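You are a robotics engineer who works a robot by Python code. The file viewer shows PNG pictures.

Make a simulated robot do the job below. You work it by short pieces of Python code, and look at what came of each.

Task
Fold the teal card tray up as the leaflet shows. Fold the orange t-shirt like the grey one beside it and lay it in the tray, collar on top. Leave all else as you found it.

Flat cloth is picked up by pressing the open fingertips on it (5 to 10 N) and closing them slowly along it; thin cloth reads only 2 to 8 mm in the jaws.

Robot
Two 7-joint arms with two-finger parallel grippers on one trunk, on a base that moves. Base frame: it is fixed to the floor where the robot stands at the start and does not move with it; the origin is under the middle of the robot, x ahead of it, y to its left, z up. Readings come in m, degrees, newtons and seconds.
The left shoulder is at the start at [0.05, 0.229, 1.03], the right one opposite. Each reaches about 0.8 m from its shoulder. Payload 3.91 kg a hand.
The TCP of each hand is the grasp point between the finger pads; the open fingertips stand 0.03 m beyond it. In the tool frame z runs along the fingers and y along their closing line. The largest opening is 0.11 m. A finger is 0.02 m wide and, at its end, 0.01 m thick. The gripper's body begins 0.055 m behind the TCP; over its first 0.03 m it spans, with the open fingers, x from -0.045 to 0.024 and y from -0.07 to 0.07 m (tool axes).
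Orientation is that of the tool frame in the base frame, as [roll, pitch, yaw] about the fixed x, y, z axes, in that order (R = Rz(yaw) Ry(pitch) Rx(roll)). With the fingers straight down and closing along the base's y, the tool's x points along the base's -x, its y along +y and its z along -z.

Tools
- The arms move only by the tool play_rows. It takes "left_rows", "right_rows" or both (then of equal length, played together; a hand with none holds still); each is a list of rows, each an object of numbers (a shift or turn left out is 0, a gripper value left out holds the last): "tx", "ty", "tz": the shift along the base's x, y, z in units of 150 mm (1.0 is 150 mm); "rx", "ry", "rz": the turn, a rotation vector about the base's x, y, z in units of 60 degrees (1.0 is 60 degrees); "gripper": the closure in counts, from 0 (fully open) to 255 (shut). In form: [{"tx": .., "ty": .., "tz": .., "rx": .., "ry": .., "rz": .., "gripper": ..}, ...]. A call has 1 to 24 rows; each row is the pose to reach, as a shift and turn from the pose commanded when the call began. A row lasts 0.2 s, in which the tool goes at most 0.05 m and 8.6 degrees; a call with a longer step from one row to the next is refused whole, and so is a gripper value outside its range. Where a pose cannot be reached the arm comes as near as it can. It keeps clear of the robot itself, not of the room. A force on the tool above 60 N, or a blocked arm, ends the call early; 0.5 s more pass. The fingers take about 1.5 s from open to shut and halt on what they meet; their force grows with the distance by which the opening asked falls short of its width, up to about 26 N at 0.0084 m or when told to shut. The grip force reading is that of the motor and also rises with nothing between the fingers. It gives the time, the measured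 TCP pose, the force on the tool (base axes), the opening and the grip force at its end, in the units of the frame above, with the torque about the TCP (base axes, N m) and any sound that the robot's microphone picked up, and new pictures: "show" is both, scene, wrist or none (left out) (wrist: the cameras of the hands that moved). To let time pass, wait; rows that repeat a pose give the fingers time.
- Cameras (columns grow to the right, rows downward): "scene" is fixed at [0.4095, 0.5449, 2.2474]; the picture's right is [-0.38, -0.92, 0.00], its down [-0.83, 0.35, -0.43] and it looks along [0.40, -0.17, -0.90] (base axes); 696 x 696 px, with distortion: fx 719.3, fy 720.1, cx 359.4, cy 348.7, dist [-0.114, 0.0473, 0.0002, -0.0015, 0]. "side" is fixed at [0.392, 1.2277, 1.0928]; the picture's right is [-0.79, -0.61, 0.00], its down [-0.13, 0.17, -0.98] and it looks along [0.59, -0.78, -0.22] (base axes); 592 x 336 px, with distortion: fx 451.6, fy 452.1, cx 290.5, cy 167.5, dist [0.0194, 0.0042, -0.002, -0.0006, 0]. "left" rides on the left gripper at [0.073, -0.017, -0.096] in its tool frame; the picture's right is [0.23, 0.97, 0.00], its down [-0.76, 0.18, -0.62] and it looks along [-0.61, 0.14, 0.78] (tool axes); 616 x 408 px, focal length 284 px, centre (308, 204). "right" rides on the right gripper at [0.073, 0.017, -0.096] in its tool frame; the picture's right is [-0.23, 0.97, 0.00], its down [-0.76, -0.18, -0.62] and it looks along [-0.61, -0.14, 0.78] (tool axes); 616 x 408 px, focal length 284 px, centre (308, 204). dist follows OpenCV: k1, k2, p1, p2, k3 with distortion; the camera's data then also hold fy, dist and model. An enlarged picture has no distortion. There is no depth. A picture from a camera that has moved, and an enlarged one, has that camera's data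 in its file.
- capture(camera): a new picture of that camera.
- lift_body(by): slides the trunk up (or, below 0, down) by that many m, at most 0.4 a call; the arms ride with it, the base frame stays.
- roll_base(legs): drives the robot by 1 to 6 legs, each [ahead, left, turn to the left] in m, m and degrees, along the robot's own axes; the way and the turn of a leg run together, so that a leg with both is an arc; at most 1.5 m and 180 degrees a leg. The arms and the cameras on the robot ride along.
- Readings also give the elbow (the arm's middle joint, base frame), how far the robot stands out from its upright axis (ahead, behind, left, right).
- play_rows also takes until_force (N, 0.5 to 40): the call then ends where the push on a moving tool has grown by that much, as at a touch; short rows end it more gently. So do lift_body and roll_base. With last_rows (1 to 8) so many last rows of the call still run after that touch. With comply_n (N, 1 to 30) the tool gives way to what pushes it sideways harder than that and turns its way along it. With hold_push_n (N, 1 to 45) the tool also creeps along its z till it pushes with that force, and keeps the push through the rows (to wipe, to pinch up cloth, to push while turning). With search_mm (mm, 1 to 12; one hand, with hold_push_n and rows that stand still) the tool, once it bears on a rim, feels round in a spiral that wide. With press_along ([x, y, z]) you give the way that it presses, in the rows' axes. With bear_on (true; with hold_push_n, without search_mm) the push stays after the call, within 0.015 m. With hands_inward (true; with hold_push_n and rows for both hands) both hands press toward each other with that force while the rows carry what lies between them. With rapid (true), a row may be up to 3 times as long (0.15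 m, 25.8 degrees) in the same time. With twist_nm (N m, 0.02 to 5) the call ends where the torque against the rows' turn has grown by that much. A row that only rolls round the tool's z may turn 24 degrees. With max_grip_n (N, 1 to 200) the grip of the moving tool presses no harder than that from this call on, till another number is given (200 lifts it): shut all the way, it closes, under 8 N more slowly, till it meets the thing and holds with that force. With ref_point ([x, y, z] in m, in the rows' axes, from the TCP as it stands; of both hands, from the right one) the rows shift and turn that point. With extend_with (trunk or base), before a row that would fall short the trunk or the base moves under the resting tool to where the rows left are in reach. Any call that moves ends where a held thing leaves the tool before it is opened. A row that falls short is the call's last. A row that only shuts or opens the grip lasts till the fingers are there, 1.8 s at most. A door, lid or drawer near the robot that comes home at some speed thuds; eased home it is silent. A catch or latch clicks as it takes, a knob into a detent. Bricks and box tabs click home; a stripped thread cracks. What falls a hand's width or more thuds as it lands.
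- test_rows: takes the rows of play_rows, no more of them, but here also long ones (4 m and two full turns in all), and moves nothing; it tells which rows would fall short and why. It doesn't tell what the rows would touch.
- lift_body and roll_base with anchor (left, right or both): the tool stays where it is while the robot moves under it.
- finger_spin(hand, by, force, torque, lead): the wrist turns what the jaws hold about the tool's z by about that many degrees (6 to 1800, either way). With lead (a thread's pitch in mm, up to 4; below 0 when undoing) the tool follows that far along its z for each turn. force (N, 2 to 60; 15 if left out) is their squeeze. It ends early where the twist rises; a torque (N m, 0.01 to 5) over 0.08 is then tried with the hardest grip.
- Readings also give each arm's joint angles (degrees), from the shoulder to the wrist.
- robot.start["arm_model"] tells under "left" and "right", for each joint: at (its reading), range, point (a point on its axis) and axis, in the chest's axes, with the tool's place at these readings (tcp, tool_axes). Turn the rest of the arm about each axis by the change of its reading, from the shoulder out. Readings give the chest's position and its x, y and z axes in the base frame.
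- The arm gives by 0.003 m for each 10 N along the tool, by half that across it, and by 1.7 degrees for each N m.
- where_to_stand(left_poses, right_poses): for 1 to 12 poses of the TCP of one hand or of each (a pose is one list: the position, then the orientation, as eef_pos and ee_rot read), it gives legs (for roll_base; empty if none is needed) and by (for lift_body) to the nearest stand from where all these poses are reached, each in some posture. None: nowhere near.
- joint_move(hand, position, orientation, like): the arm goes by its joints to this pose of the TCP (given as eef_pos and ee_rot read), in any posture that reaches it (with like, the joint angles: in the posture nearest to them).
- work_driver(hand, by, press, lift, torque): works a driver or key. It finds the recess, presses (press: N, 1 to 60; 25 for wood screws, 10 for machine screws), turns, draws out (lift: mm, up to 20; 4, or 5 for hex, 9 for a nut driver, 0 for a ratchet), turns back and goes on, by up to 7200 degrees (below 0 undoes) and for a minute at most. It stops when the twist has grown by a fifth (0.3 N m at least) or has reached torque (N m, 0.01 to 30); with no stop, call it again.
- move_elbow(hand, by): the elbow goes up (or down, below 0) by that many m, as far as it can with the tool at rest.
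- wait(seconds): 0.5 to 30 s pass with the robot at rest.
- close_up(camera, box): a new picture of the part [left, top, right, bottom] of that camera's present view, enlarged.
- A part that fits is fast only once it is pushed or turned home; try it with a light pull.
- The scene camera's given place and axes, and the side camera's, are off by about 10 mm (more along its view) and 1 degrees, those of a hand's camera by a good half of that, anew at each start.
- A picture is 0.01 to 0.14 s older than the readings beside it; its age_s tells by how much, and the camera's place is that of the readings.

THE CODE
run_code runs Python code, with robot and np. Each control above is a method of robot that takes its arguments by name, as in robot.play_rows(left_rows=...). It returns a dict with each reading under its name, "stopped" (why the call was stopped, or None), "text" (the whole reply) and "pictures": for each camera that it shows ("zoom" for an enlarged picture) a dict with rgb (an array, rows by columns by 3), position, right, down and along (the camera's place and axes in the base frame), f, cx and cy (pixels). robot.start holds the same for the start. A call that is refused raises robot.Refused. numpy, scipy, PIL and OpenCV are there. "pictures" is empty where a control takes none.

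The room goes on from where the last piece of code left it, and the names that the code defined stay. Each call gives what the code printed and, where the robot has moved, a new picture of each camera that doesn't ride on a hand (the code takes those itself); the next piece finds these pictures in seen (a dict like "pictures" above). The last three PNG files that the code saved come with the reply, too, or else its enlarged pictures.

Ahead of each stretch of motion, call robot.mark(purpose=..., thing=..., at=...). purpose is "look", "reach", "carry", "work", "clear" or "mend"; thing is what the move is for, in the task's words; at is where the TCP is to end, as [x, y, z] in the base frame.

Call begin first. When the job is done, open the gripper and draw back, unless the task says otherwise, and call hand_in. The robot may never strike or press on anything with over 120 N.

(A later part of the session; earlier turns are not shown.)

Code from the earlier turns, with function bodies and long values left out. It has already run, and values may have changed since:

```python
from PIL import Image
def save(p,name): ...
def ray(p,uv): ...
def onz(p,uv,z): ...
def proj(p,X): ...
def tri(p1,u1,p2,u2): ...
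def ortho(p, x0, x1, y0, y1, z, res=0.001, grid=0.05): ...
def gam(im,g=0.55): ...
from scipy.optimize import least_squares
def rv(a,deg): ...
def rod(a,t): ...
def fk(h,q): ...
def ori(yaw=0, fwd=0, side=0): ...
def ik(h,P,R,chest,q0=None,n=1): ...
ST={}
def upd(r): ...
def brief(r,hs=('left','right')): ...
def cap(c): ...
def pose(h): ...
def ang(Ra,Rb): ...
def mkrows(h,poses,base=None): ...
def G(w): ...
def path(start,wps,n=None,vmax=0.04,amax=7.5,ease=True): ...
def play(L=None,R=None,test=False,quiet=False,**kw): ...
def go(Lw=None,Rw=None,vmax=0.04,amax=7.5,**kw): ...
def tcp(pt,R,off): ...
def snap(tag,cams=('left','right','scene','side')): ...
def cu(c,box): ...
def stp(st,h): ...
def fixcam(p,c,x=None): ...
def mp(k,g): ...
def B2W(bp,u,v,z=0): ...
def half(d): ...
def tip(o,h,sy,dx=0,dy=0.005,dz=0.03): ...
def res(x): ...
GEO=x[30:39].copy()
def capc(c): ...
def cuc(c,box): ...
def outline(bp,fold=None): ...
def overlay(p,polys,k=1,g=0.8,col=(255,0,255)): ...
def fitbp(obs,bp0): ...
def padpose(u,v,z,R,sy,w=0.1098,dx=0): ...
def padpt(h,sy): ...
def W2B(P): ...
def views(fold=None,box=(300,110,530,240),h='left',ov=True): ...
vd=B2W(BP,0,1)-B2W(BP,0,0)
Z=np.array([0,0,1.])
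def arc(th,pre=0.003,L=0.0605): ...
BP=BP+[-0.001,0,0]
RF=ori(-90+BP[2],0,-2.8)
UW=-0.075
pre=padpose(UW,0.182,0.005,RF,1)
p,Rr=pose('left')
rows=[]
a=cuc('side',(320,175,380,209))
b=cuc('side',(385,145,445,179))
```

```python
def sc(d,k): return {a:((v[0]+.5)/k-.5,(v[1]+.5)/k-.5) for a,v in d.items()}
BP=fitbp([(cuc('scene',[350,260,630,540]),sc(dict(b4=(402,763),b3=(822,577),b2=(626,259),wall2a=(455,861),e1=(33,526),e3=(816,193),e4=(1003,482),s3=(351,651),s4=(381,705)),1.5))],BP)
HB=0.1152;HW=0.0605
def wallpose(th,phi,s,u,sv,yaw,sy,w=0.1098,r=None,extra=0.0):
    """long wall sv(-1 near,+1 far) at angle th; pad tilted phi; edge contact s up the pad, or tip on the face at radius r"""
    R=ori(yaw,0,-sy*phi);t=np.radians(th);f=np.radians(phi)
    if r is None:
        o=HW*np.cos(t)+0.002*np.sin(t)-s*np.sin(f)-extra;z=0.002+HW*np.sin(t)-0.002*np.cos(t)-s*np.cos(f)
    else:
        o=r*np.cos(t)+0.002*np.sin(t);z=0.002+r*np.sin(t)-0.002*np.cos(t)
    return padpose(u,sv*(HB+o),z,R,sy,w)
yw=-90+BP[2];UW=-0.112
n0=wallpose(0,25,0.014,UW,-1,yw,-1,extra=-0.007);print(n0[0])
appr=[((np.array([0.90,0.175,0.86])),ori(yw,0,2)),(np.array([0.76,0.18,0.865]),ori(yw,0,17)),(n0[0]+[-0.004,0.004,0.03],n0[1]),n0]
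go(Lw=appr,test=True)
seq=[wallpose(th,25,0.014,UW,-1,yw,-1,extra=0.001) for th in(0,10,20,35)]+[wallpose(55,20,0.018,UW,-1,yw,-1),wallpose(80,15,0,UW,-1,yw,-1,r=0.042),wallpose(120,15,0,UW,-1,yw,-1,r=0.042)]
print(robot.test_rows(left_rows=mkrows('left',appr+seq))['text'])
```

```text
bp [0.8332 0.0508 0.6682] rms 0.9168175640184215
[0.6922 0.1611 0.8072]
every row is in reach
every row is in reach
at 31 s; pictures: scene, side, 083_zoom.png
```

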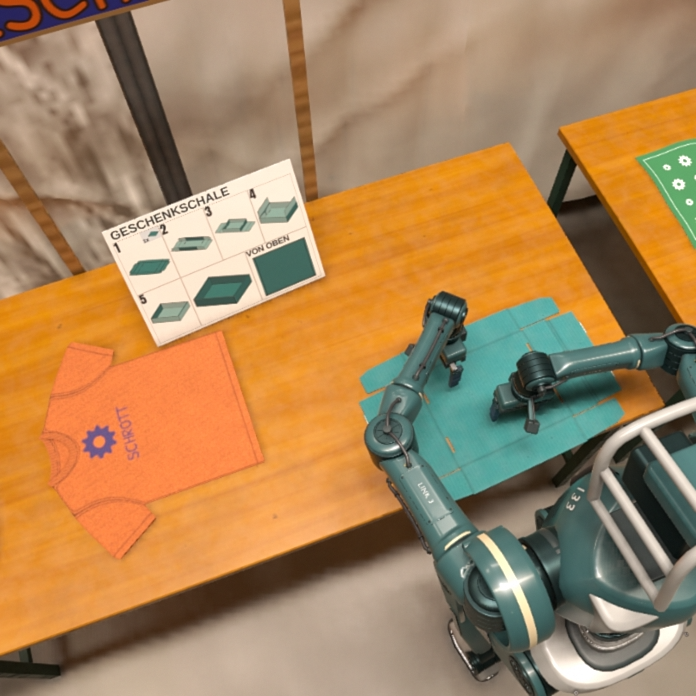

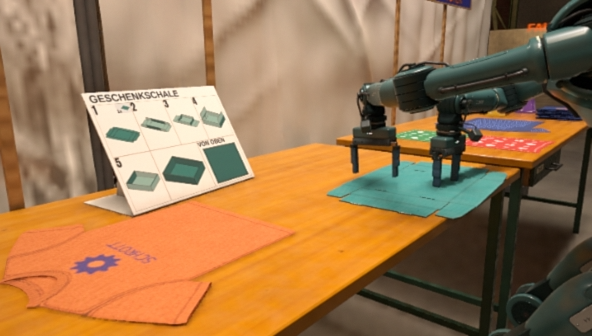

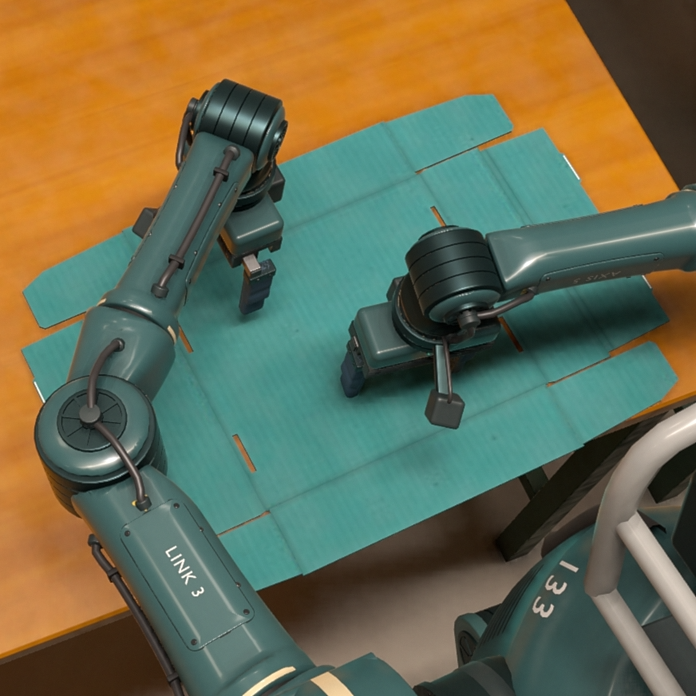

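```python
robot.mark(purpose='reach',thing='teal card tray (near long wall)',at=[0.692,0.161,0.807])
r=go(Lw=appr,vmax=0.035)
print(W2B(padpt('left',-1)),ST['right_force'])
views(box=(350,130,560,249))
```

```text
t 34.3 stopped: None
  left [0.692, 0.1622, 0.8081] [155.0, -0.1, 90.2] F [-1.1, 0.1, 0.4] T [-0.05, 0.01, -0.01] w 0.1098 0.0 q [63.5, 30.1, -102.8, 136.5, 31.8, -97.9, 17.9]
  > left joints allow a turn about the tool's z of: [240.0, -220.0]
[-0.1134 -0.177  -0.0118] [-2.8, 0.4, 18.2]
at 34 s; pictures: scene, side, a.png, b.png
```

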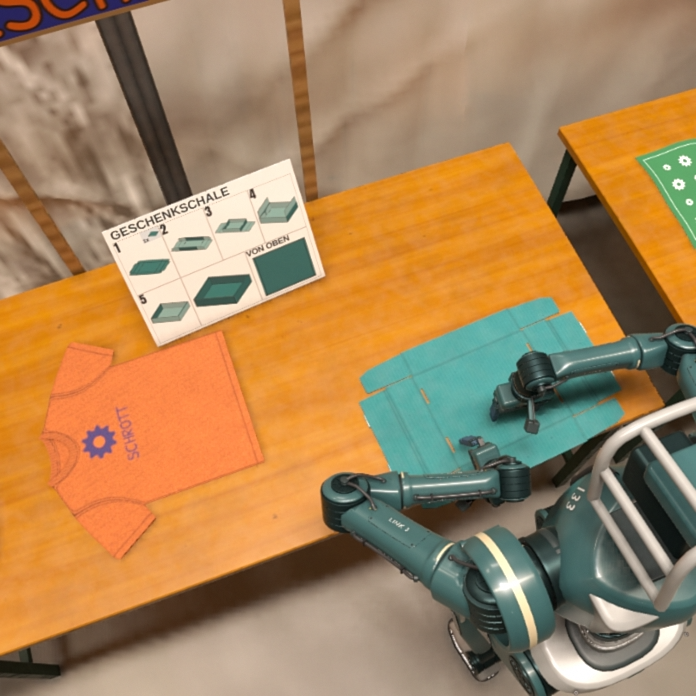

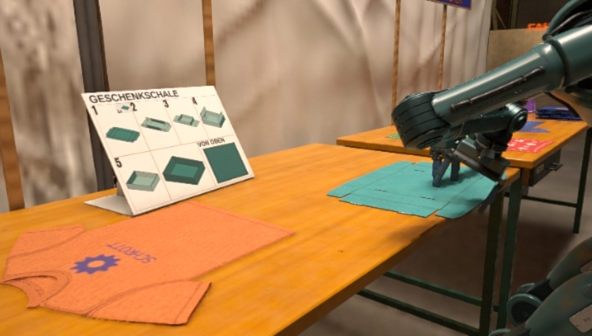

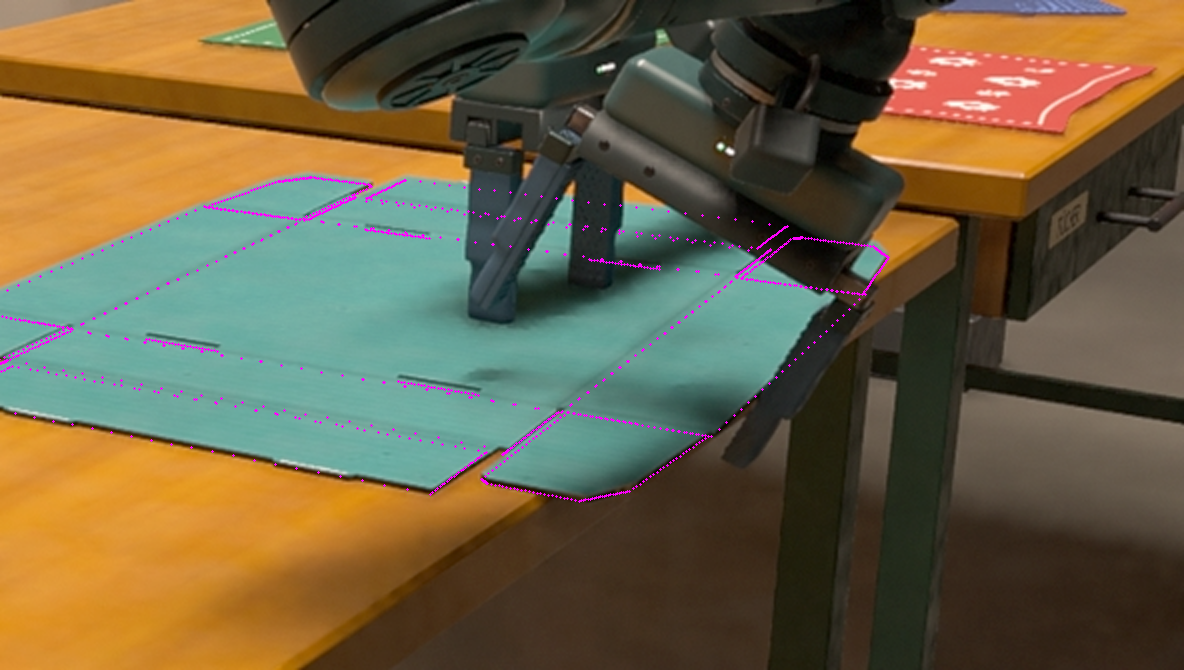

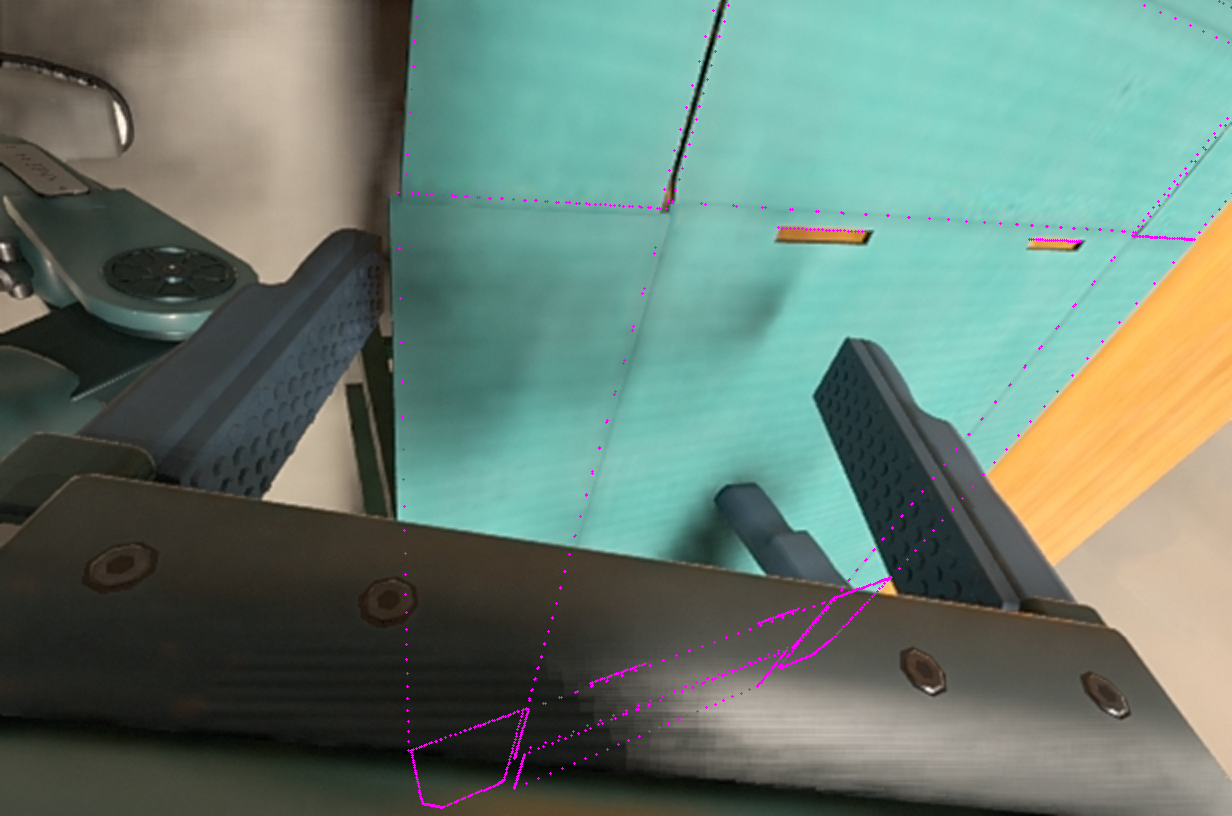

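```python
HW=0.0615
robot.mark(purpose='work',thing='teal card tray (fold near long wall up)',at=[0.79,0.16,0.855])
rows=[wallpose(th,25,0.014,UW,-1,yw,-1,extra=e) for th,e in((0,-0.003),(1,0.001),(5,0.001),(10,0.001),(15,0.001),(20,0.001),(20,0.001),(20,0.001))]
r=play(L=rows);print(W2B(padpt('left',-1)),ST['right_force'])
views(dict(N=20),box=(350,130,560,249))
```

```text
t 36.0 stopped: None
  left [0.7003, 0.1586, 0.8259] [154.9, -0.2, 90.8] F [-3.5, 1.5, -5.5] T [0.07, -0.13, -0.08] w 0.1098 0.1 q [66.5, 29.9, -100.4, 137.1, 36.4, -98.9, 17.7]
  > left joints allow a turn about the tool's z of: [240.0, -190.0]
[-0.1094 -0.1686  0.0059] [-1.3, -0.6, 21.8]
at 36 s; pictures: scene, side, a.png, b.png
```

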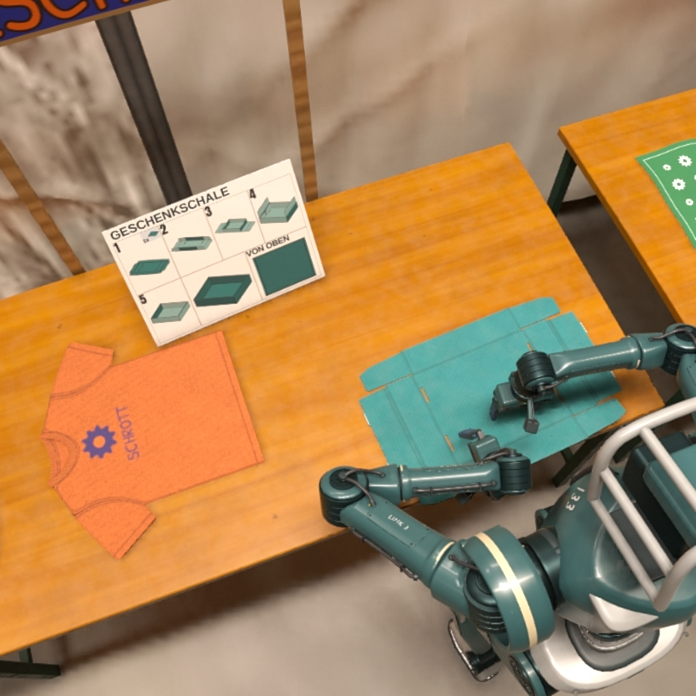

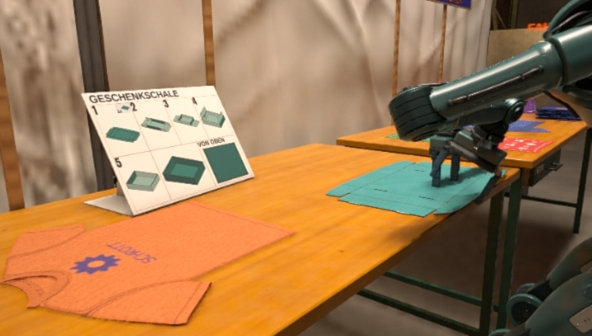

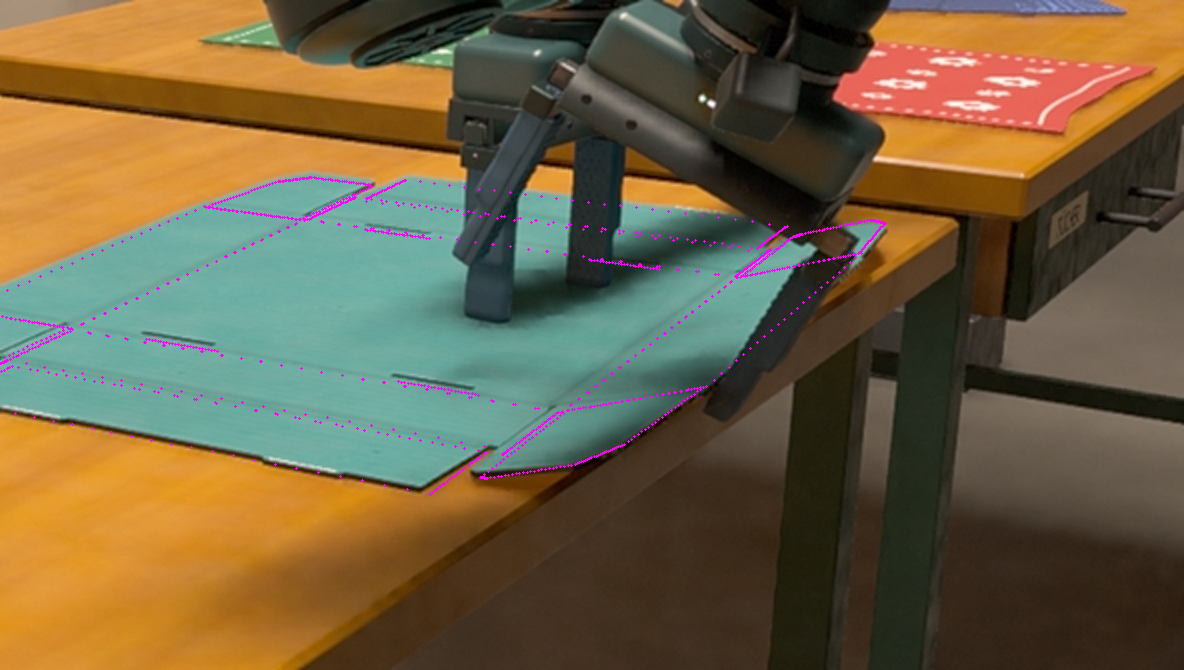

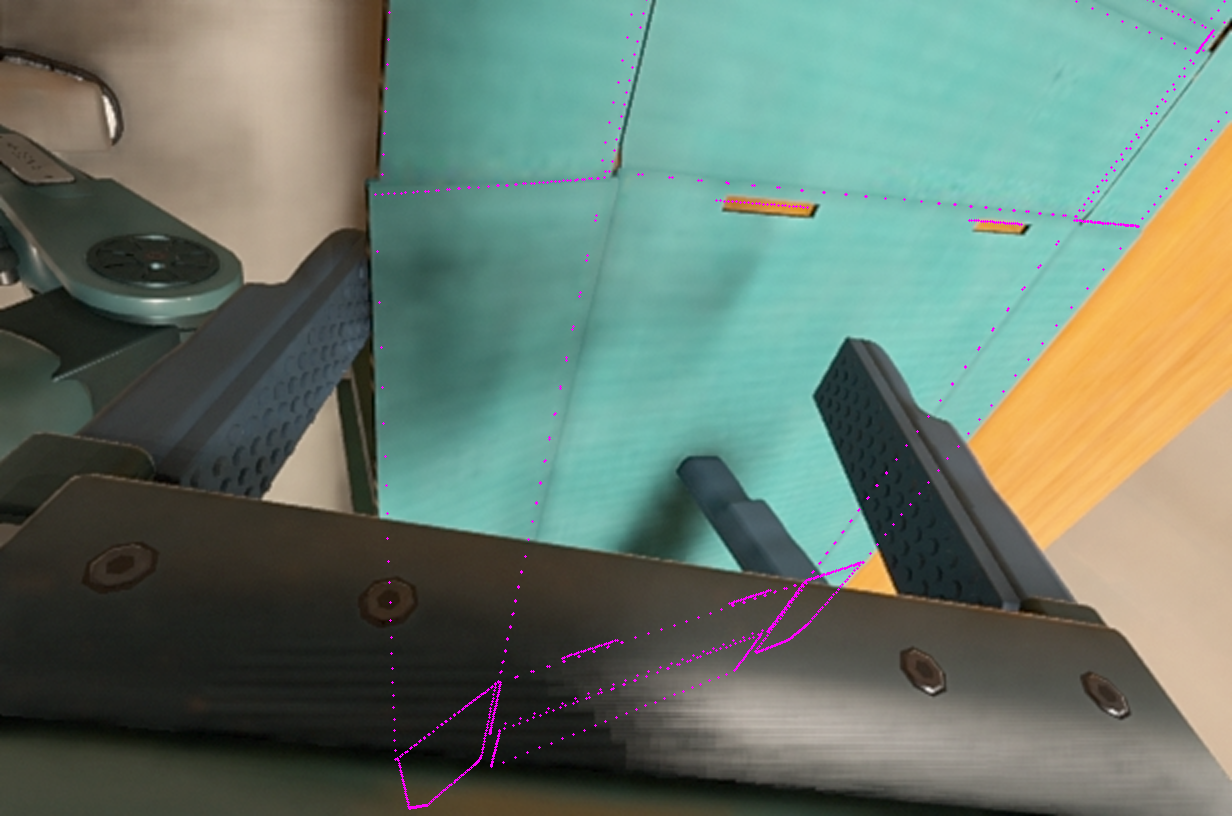

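```python
rows=[wallpose(th,ph,s,UW,-1,yw,-1,extra=0.003) for th,ph,s in((24,25,.014),(29,25,.014),(35,25,.015),(42,24,.016),(50,22,.018),(50,22,.018),(50,22,.018))]
r=play(L=rows);print(W2B(padpt('left',-1)),ST['right_force'])
views(dict(N=50),box=(350,130,560,249))
```

```text
t 37.5 stopped: None
  left [0.7224, 0.1627, 0.8504] [158.9, -0.2, 90.7] F [-7.5, 0.8, -0.5] T [0.01, 0.28, -0.07] w 0.1098 0.3 q [70.1, 32.2, -93.8, 134.8, 47.3, -96.5, 11.9]
  > left joints allow a turn about the tool's z of: [230.0, -180.0]
[-0.1133 -0.1499  0.0331] [5.2, 1.1, 19.7]
at 38 s; pictures: scene, side, a.png, b.png
```

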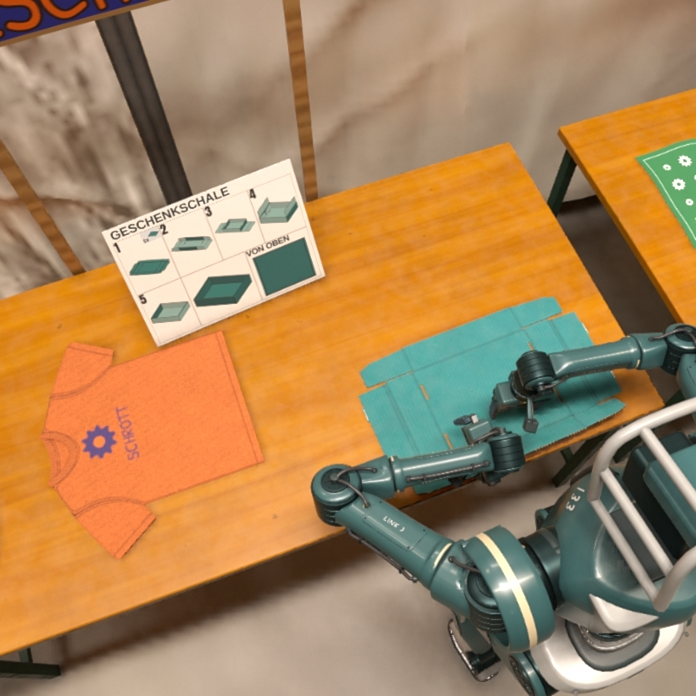

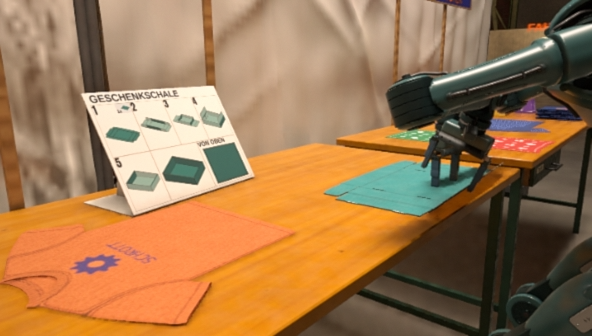

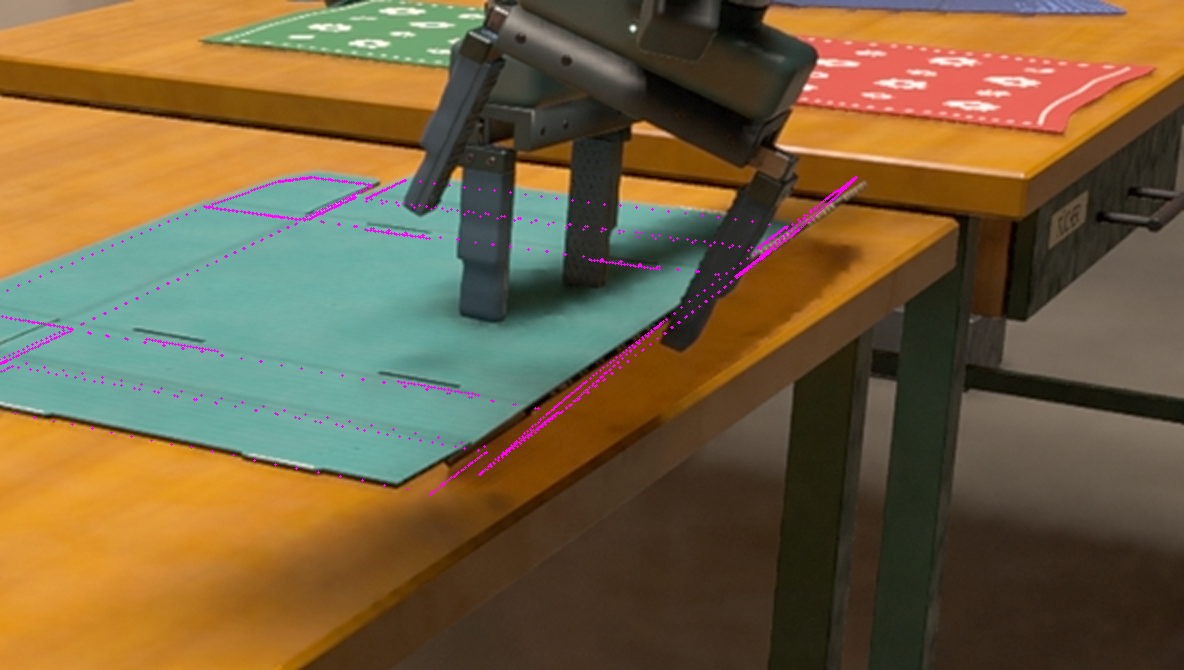

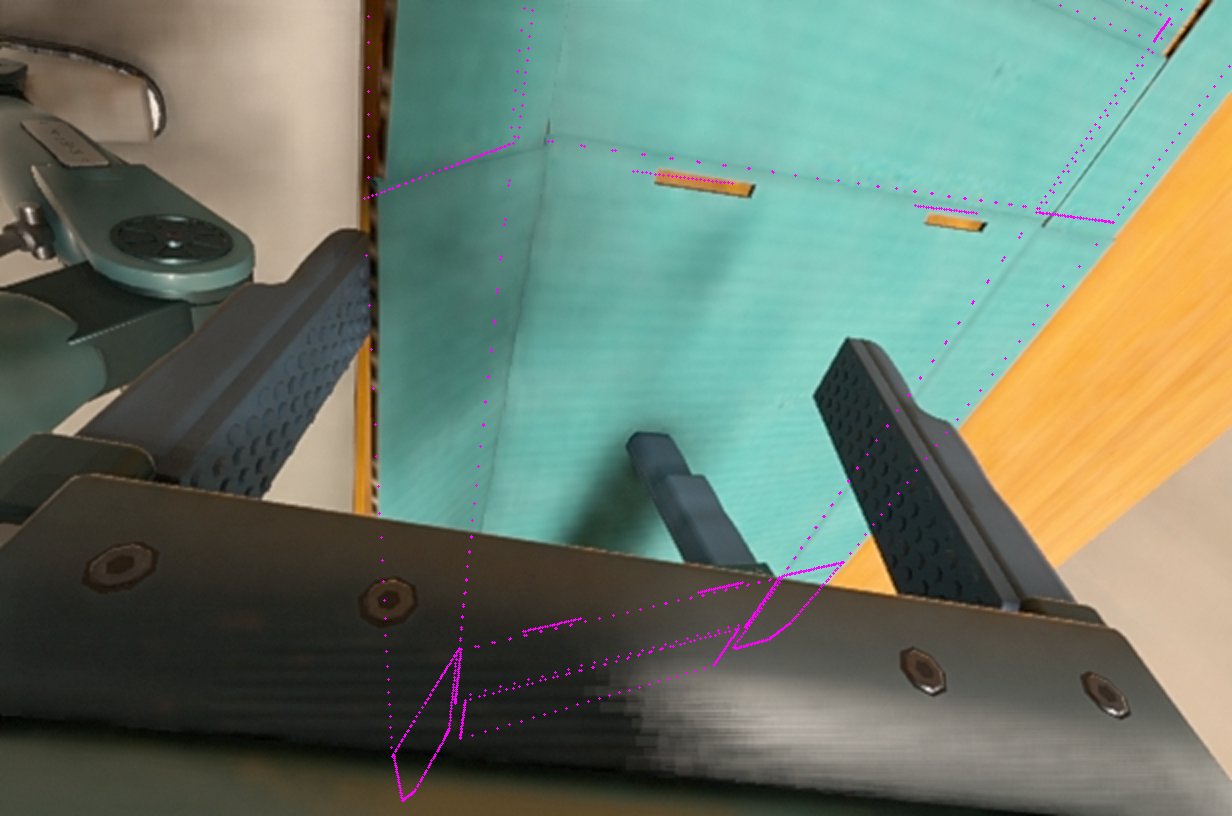

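```python
BP=fitbp([(capc('left'),half(dict(b4=(547,143),b1=(1044,226),s4=(657,177),s3=(754,190),s2=(926,219),s1=(984,227))))],BP)
p,Rr=pose('right')
r=play(R=[(p,Rr)]*3,hold_push_n=33,bear_on=True)
yw=-90+BP[2];UW=W2B(padpt('left',-1))[0];print(UW,W2B(padpt('left',-1)))
rows=[wallpose(th,ph,s,UW,-1,yw,-1,extra=0.001) for th,ph,s in((55,20,.017),(62,18,.016),(70,15,.014))]+[wallpose(th,ph,0,UW,-1,yw,-1,r=0.05) for th,ph in((79,12),(88,10),(97,8),(106,8),(113,8),(119,8),(119,8),(119,8))]
play(L=rows,test=True)
r=play(L=rows);print(W2B(padpt('left',-1)),ST['right_force'])
views(dict(N=119),box=(350,130,560,249))
```

```text
bp [ 0.8391  0.0477 -0.8455] rms 0.775558343758403
t 38.3 stopped: None
  right [0.7816, 0.0232, 0.8025] [-180.0, 0.4, 169.4] F [3.0, -2.1, 33.7] T [-0.25, 0.06, -0.23] w 0.0847 0.1 q [62.3, 26.1, -82.3, 106.4, -115.5, 92.1, -91.1]
  > right joints allow a turn about the tool's z of: [280.0, -80.0]
-0.11243980059765342 [-0.1124 -0.1585  0.0333]
every row is in reach
t 40.6 stopped: None
  left [0.7997, 0.1614, 0.8547] [171.8, 0.1, 89.6] F [-5.7, 1.6, -0.1] T [0.02, 0.2, -0.06] w 0.1098 0.0 q [73.1, 31.6, -86.3, 113.7, 66.8, -89.7, -8.9]
  > left joints allow a turn about the tool's z of: [170.0, -160.0]
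[-0.1127 -0.0911  0.0477] [4.5, -1.9, 32.9]
at 41 s; pictures: scene, side, a.png, b.png
```

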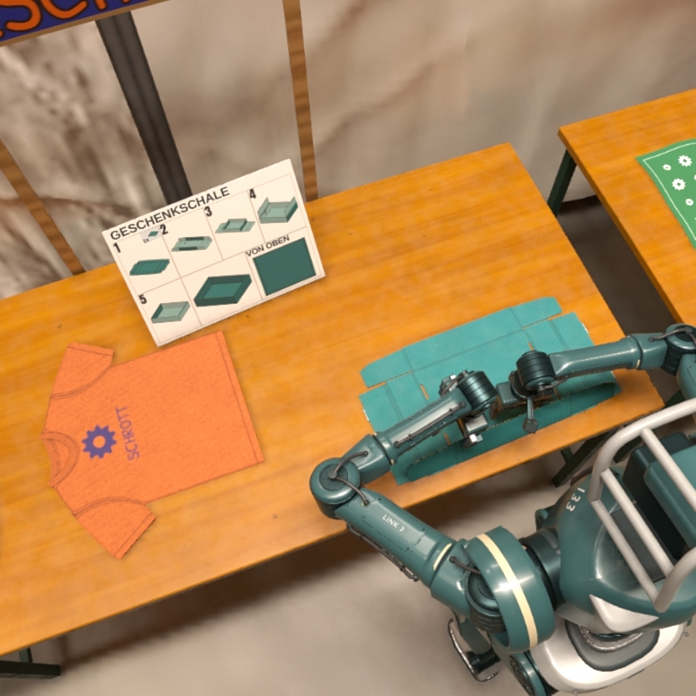

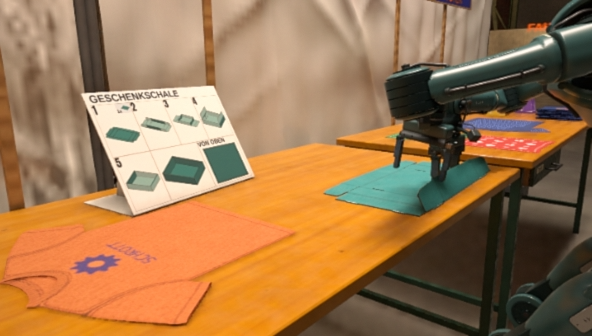

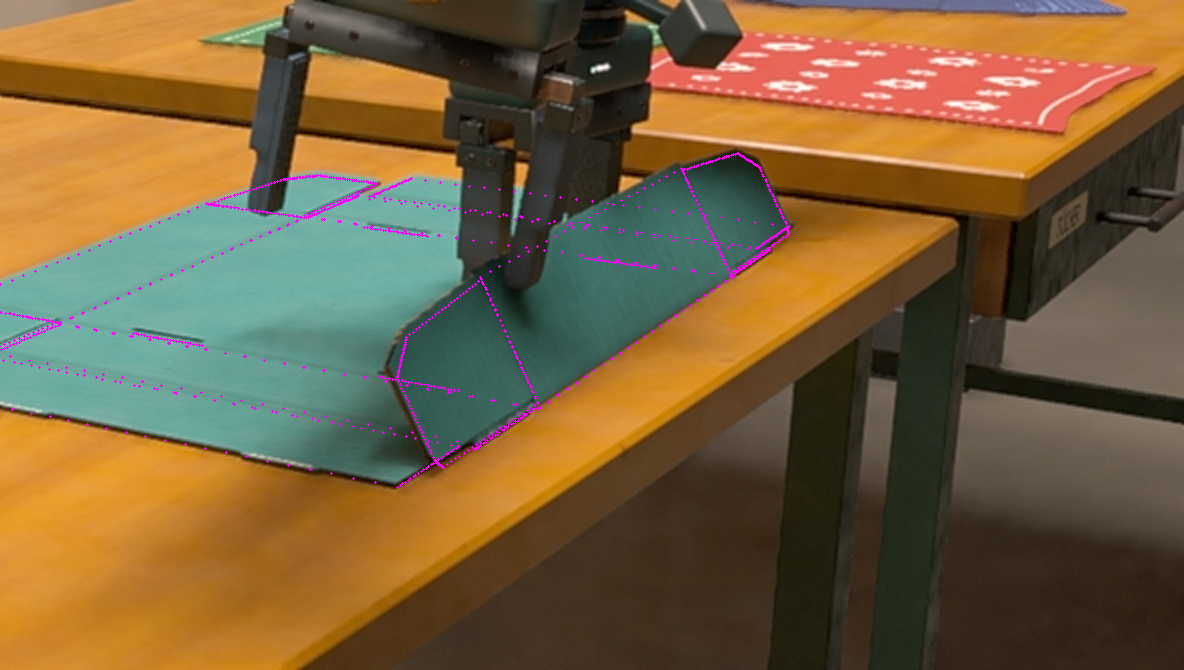

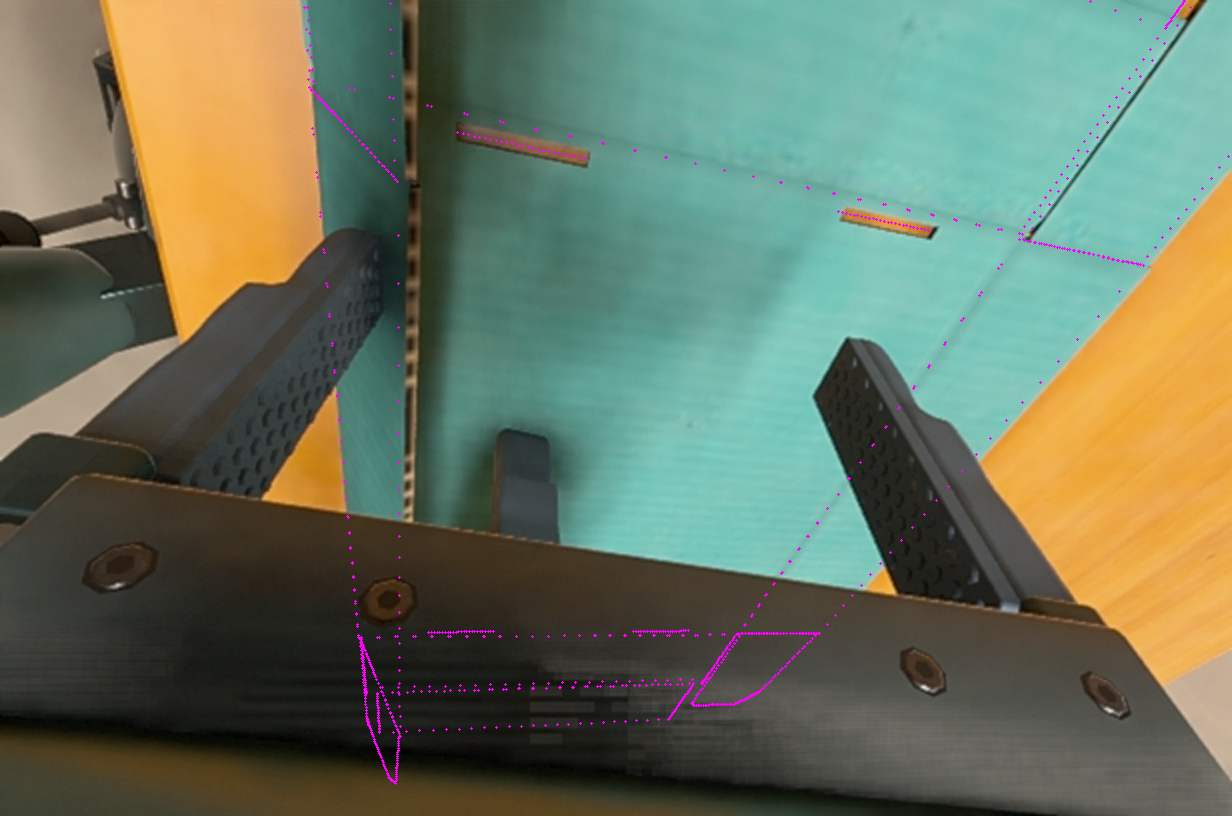

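```python
robot.mark(purpose='clear',thing='teal card tray (near long wall)',at=[0.80,0.16,0.89])
Rn=ori(yw,0,6)
r=play(L=[padpose(UW,-0.100,0.053,ori(yw,0,8),-1),padpose(UW,-0.110,0.061,ori(yw,0,7),-1),padpose(UW,-0.113,0.073,Rn,-1),padpose(UW,-0.10,0.083,ori(yw,0,4),-1)])
views(dict(N=90),box=(350,130,560,249))
```

```text
t 42.4 stopped: None
  left [0.7965, 0.1607, 0.8845] [175.5, -0.1, 88.8] F [0.4, 0.2, -0.1] T [-0.02, 0.02, -0.05] w 0.1098 0.1 q [75.7, 31.0, -83.0, 113.3, 74.2, -93.7, -10.3]
  > left joints allow a turn about the tool's z of: [160.0, -190.0]
at 42 s; pictures: scene, side, a.png, b.png
```

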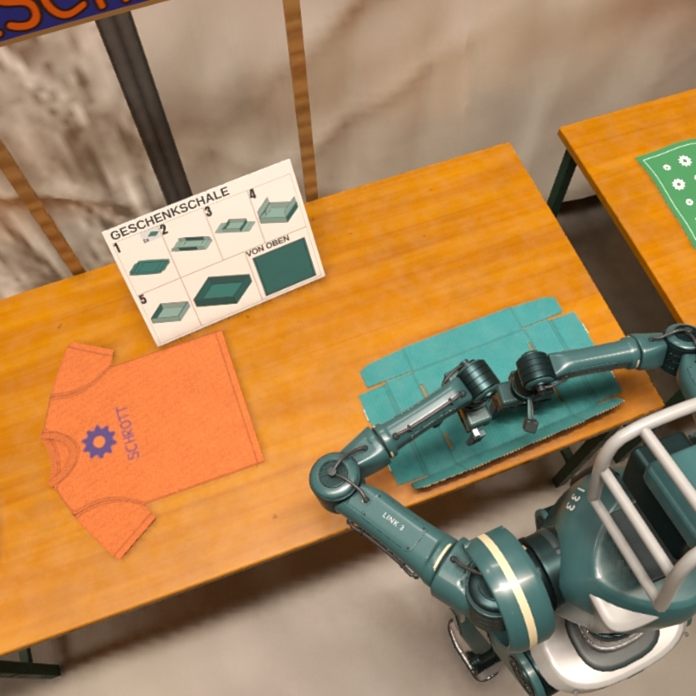

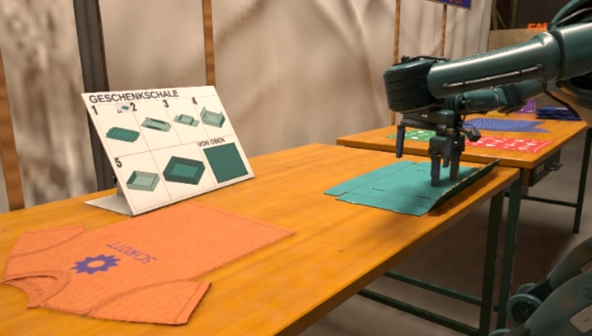

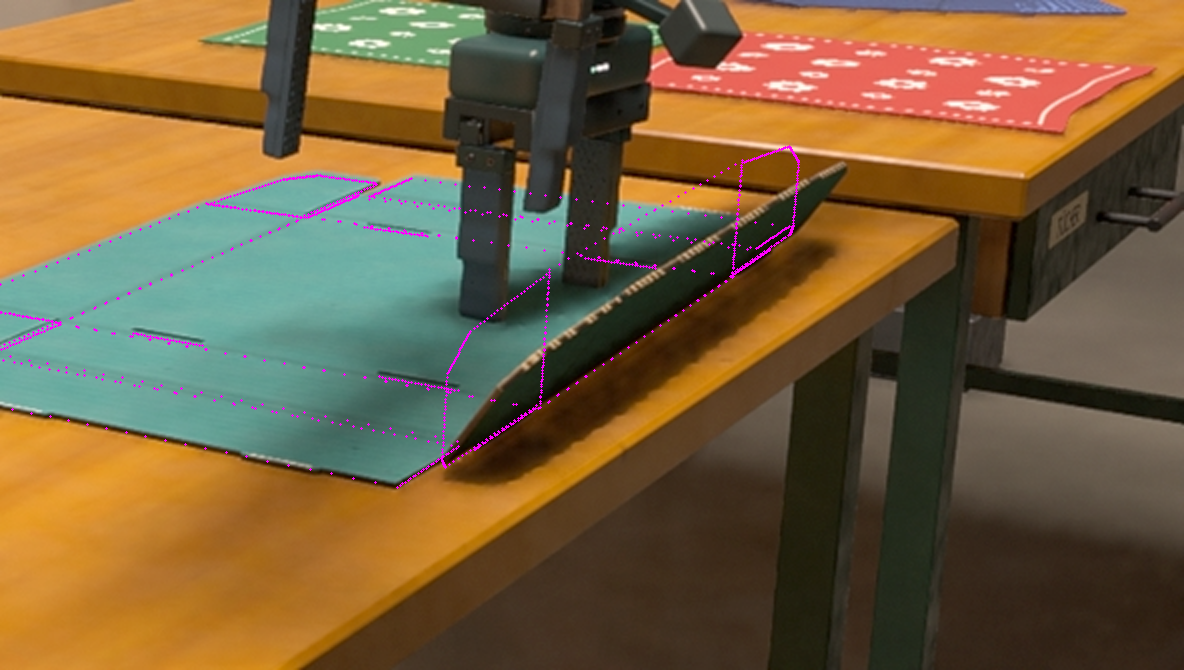

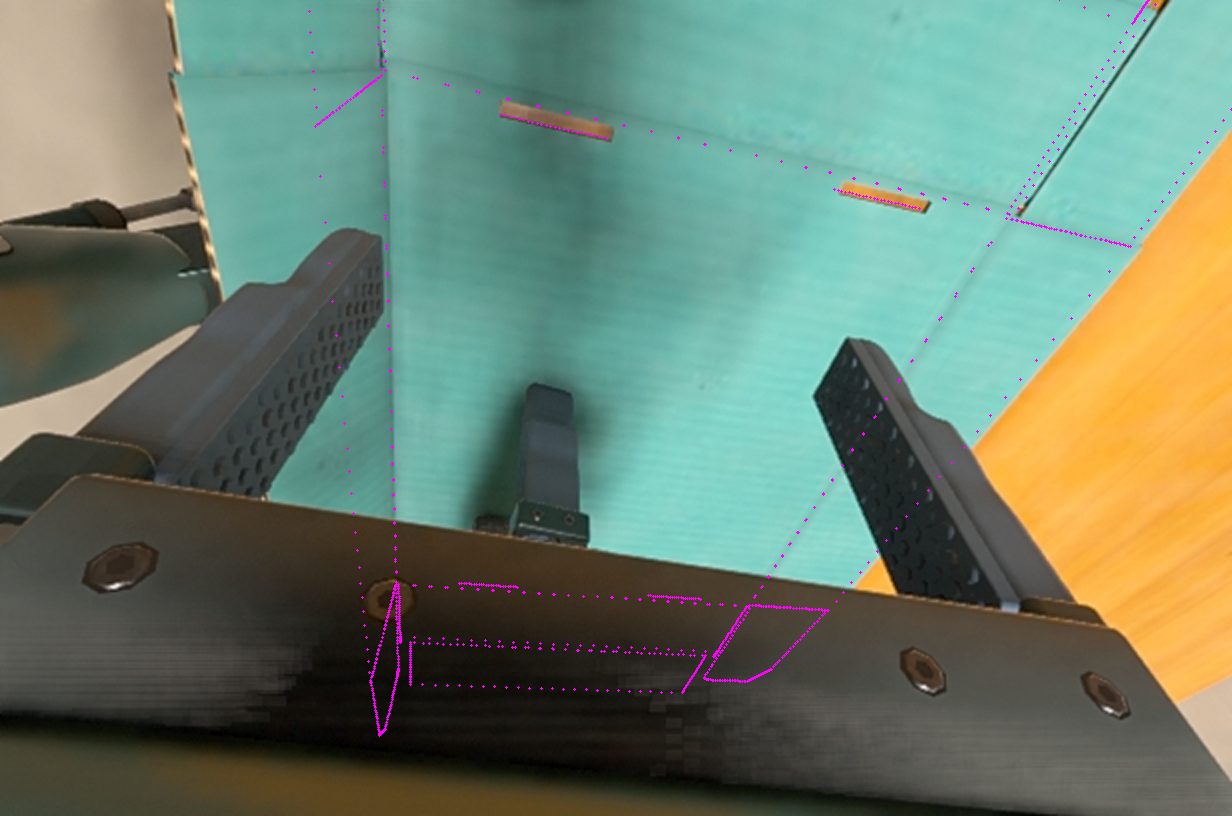

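```python
def wallcorner(w,su,th,H=0.0615):
    sv=-1 if w=='N' else 1;t=np.radians(th);return B2W(BP,su*GEO[5],sv*(HB+H*np.cos(t)),H*np.sin(t))
def fitang(p,f,uv,a0=90):
    o=least_squares(lambda a:(proj(p,f(a[0]))-np.array(uv)).ravel(),[a0]);return o.x[0].round(1),np.abs(o.fun).max().round(1)
print('near wall',fitang(capc('left'),lambda a:wallcorner('N',-1,a),(89,37)))
robot.mark(purpose='reach',thing='teal card tray (hold its floor in the middle)',at=list(B2W(BP,0.035,0.0,0.03)))
p,Rr=pose('right');Rh=ori(BP[2]);tg=B2W(BP,0.035,0.002,0.03)
UW=-0.112
Lp=path(pose('left'),[padpose(UW,-0.14,0.075,ori(yw,0,10),-1),padpose(UW,-0.160,0.055,ori(yw,0,15),-1),padpose(UW,-0.152,0.038,ori(yw,0,18),-1)],6,vmax=0.03)
Rp=[(p+[0,0,0.012],Rr)]+path((p+[0,0,0.012],Rr),[((p+tg)/2+[0,0,0.02],ori(-5)),(tg+[0,0,0.0125],Rh)],len(Lp)-1)
play(L=Lp,R=Rp,test=True)
```

```text
near wall (np.float64(58.0), np.float64(5.1))
every row is in reach
at 42 s; pictures: scene, side
```

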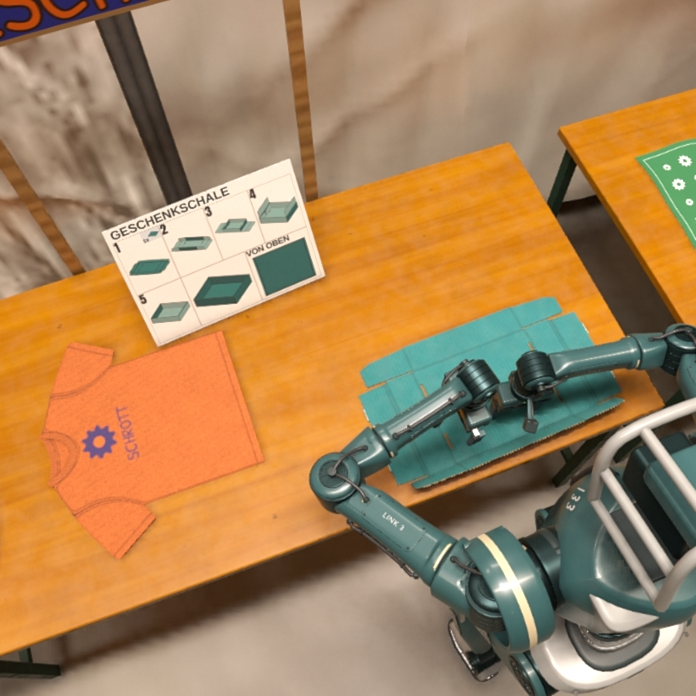

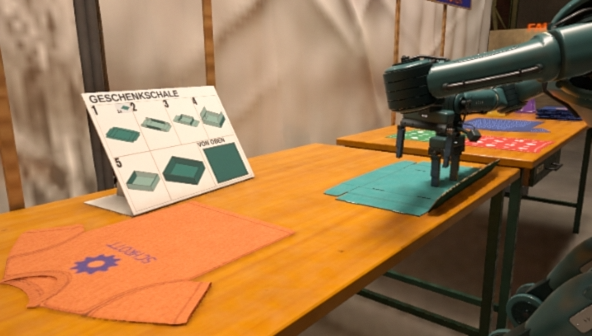

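```python
Rp=[(p+[0,0,0.016],Rr)]+path((p+[0,0,0.016],Rr),[((p+tg)/2+[0,0,0.022],ori(-5)),(tg+[0,0,0.015],Rh)],len(Lp)-1)
r=play(L=Lp,R=Rp)
def hold(h,F,n=5):
    p,Rr=pose(h);rows=[(p,Rr)]*n
    return play(**{'L' if h=='left' else 'R':rows},hold_push_n=F,bear_on=True)
r=hold('right',33)
print(W2B(pose('right')[0]))
robot.mark(purpose='work',thing='teal card tray (crease near long wall)',at=list(wallpose(170,8,0,UW,-1,yw,-1,r=0.047)[0]))
rows=[wallpose(th,ph,0,UW,-1,yw,-1,r=0.047) for th,ph in((62,16),(74,14),(88,12),(102,10),(116,8),(128,8),(140,8),(150,8),(158,8),(164,8),(168,8),(168,8),(168,8),(168,8))]
r=play(L=rows);print(W2B(padpt('left',-1)),ST['right_force'])
views(dict(N=168),box=(350,130,560,249))
```

```text
t 44.7 stopped: None
  left [0.7315, 0.161, 0.8539] [162.0, -0.1, 89.4] F [-0.1, 0.3, -0.9] T [0.01, -0.01, 0.02] w 0.1098 0.0 q [72.3, 32.5, -92.5, 132.6, 53.1, -94.3, 8.6]
  right [0.8404, 0.0125, 0.8029] [180.0, -0.5, 179.7] F [-0.6, 0.0, 0.8] T [-0.05, 0.04, 0.01] w 0.0853 0.0 q [66.1, 24.9, -81.9, 94.8, -111.1, 89.6, -111.2]
  > left joints allow a turn about the tool's z of: [220.0, -180.0]
  > right joints allow a turn about the tool's z of: [300.0, -60.0]
t 45.9 stopped: None
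  right [0.8402, 0.0125, 0.8025] [180.0, -0.1, 179.6] F [-6.5, -6.0, 34.7] T [-0.29, 0.13, -0.04] w 0.0853 0.2 q [66.0, 24.7, -82.0, 94.5, -111.5, 89.4, -111.3]
  > right joints allow a turn about the tool's z of: [310.0, -60.0]
[0.0351 0.0016 0.033 ]
t 49.2 stopped: None
  left [0.8194, 0.1616, 0.83] [174.4, 0.2, 88.8] F [-6.8, 4.2, 16.2] T [0.13, 1.08, -0.14] w 0.1098 0.1 q [72.8, 30.1, -88.6, 106.2, 68.6, -85.7, -14.5]
  > left joints allow a turn about the tool's z of: [160.0, -210.0]
[-0.1138 -0.0731  0.0253] [-1.7, -3.8, 32.3]
at 51 s; pictures: scene, side, a.png, b.png
```

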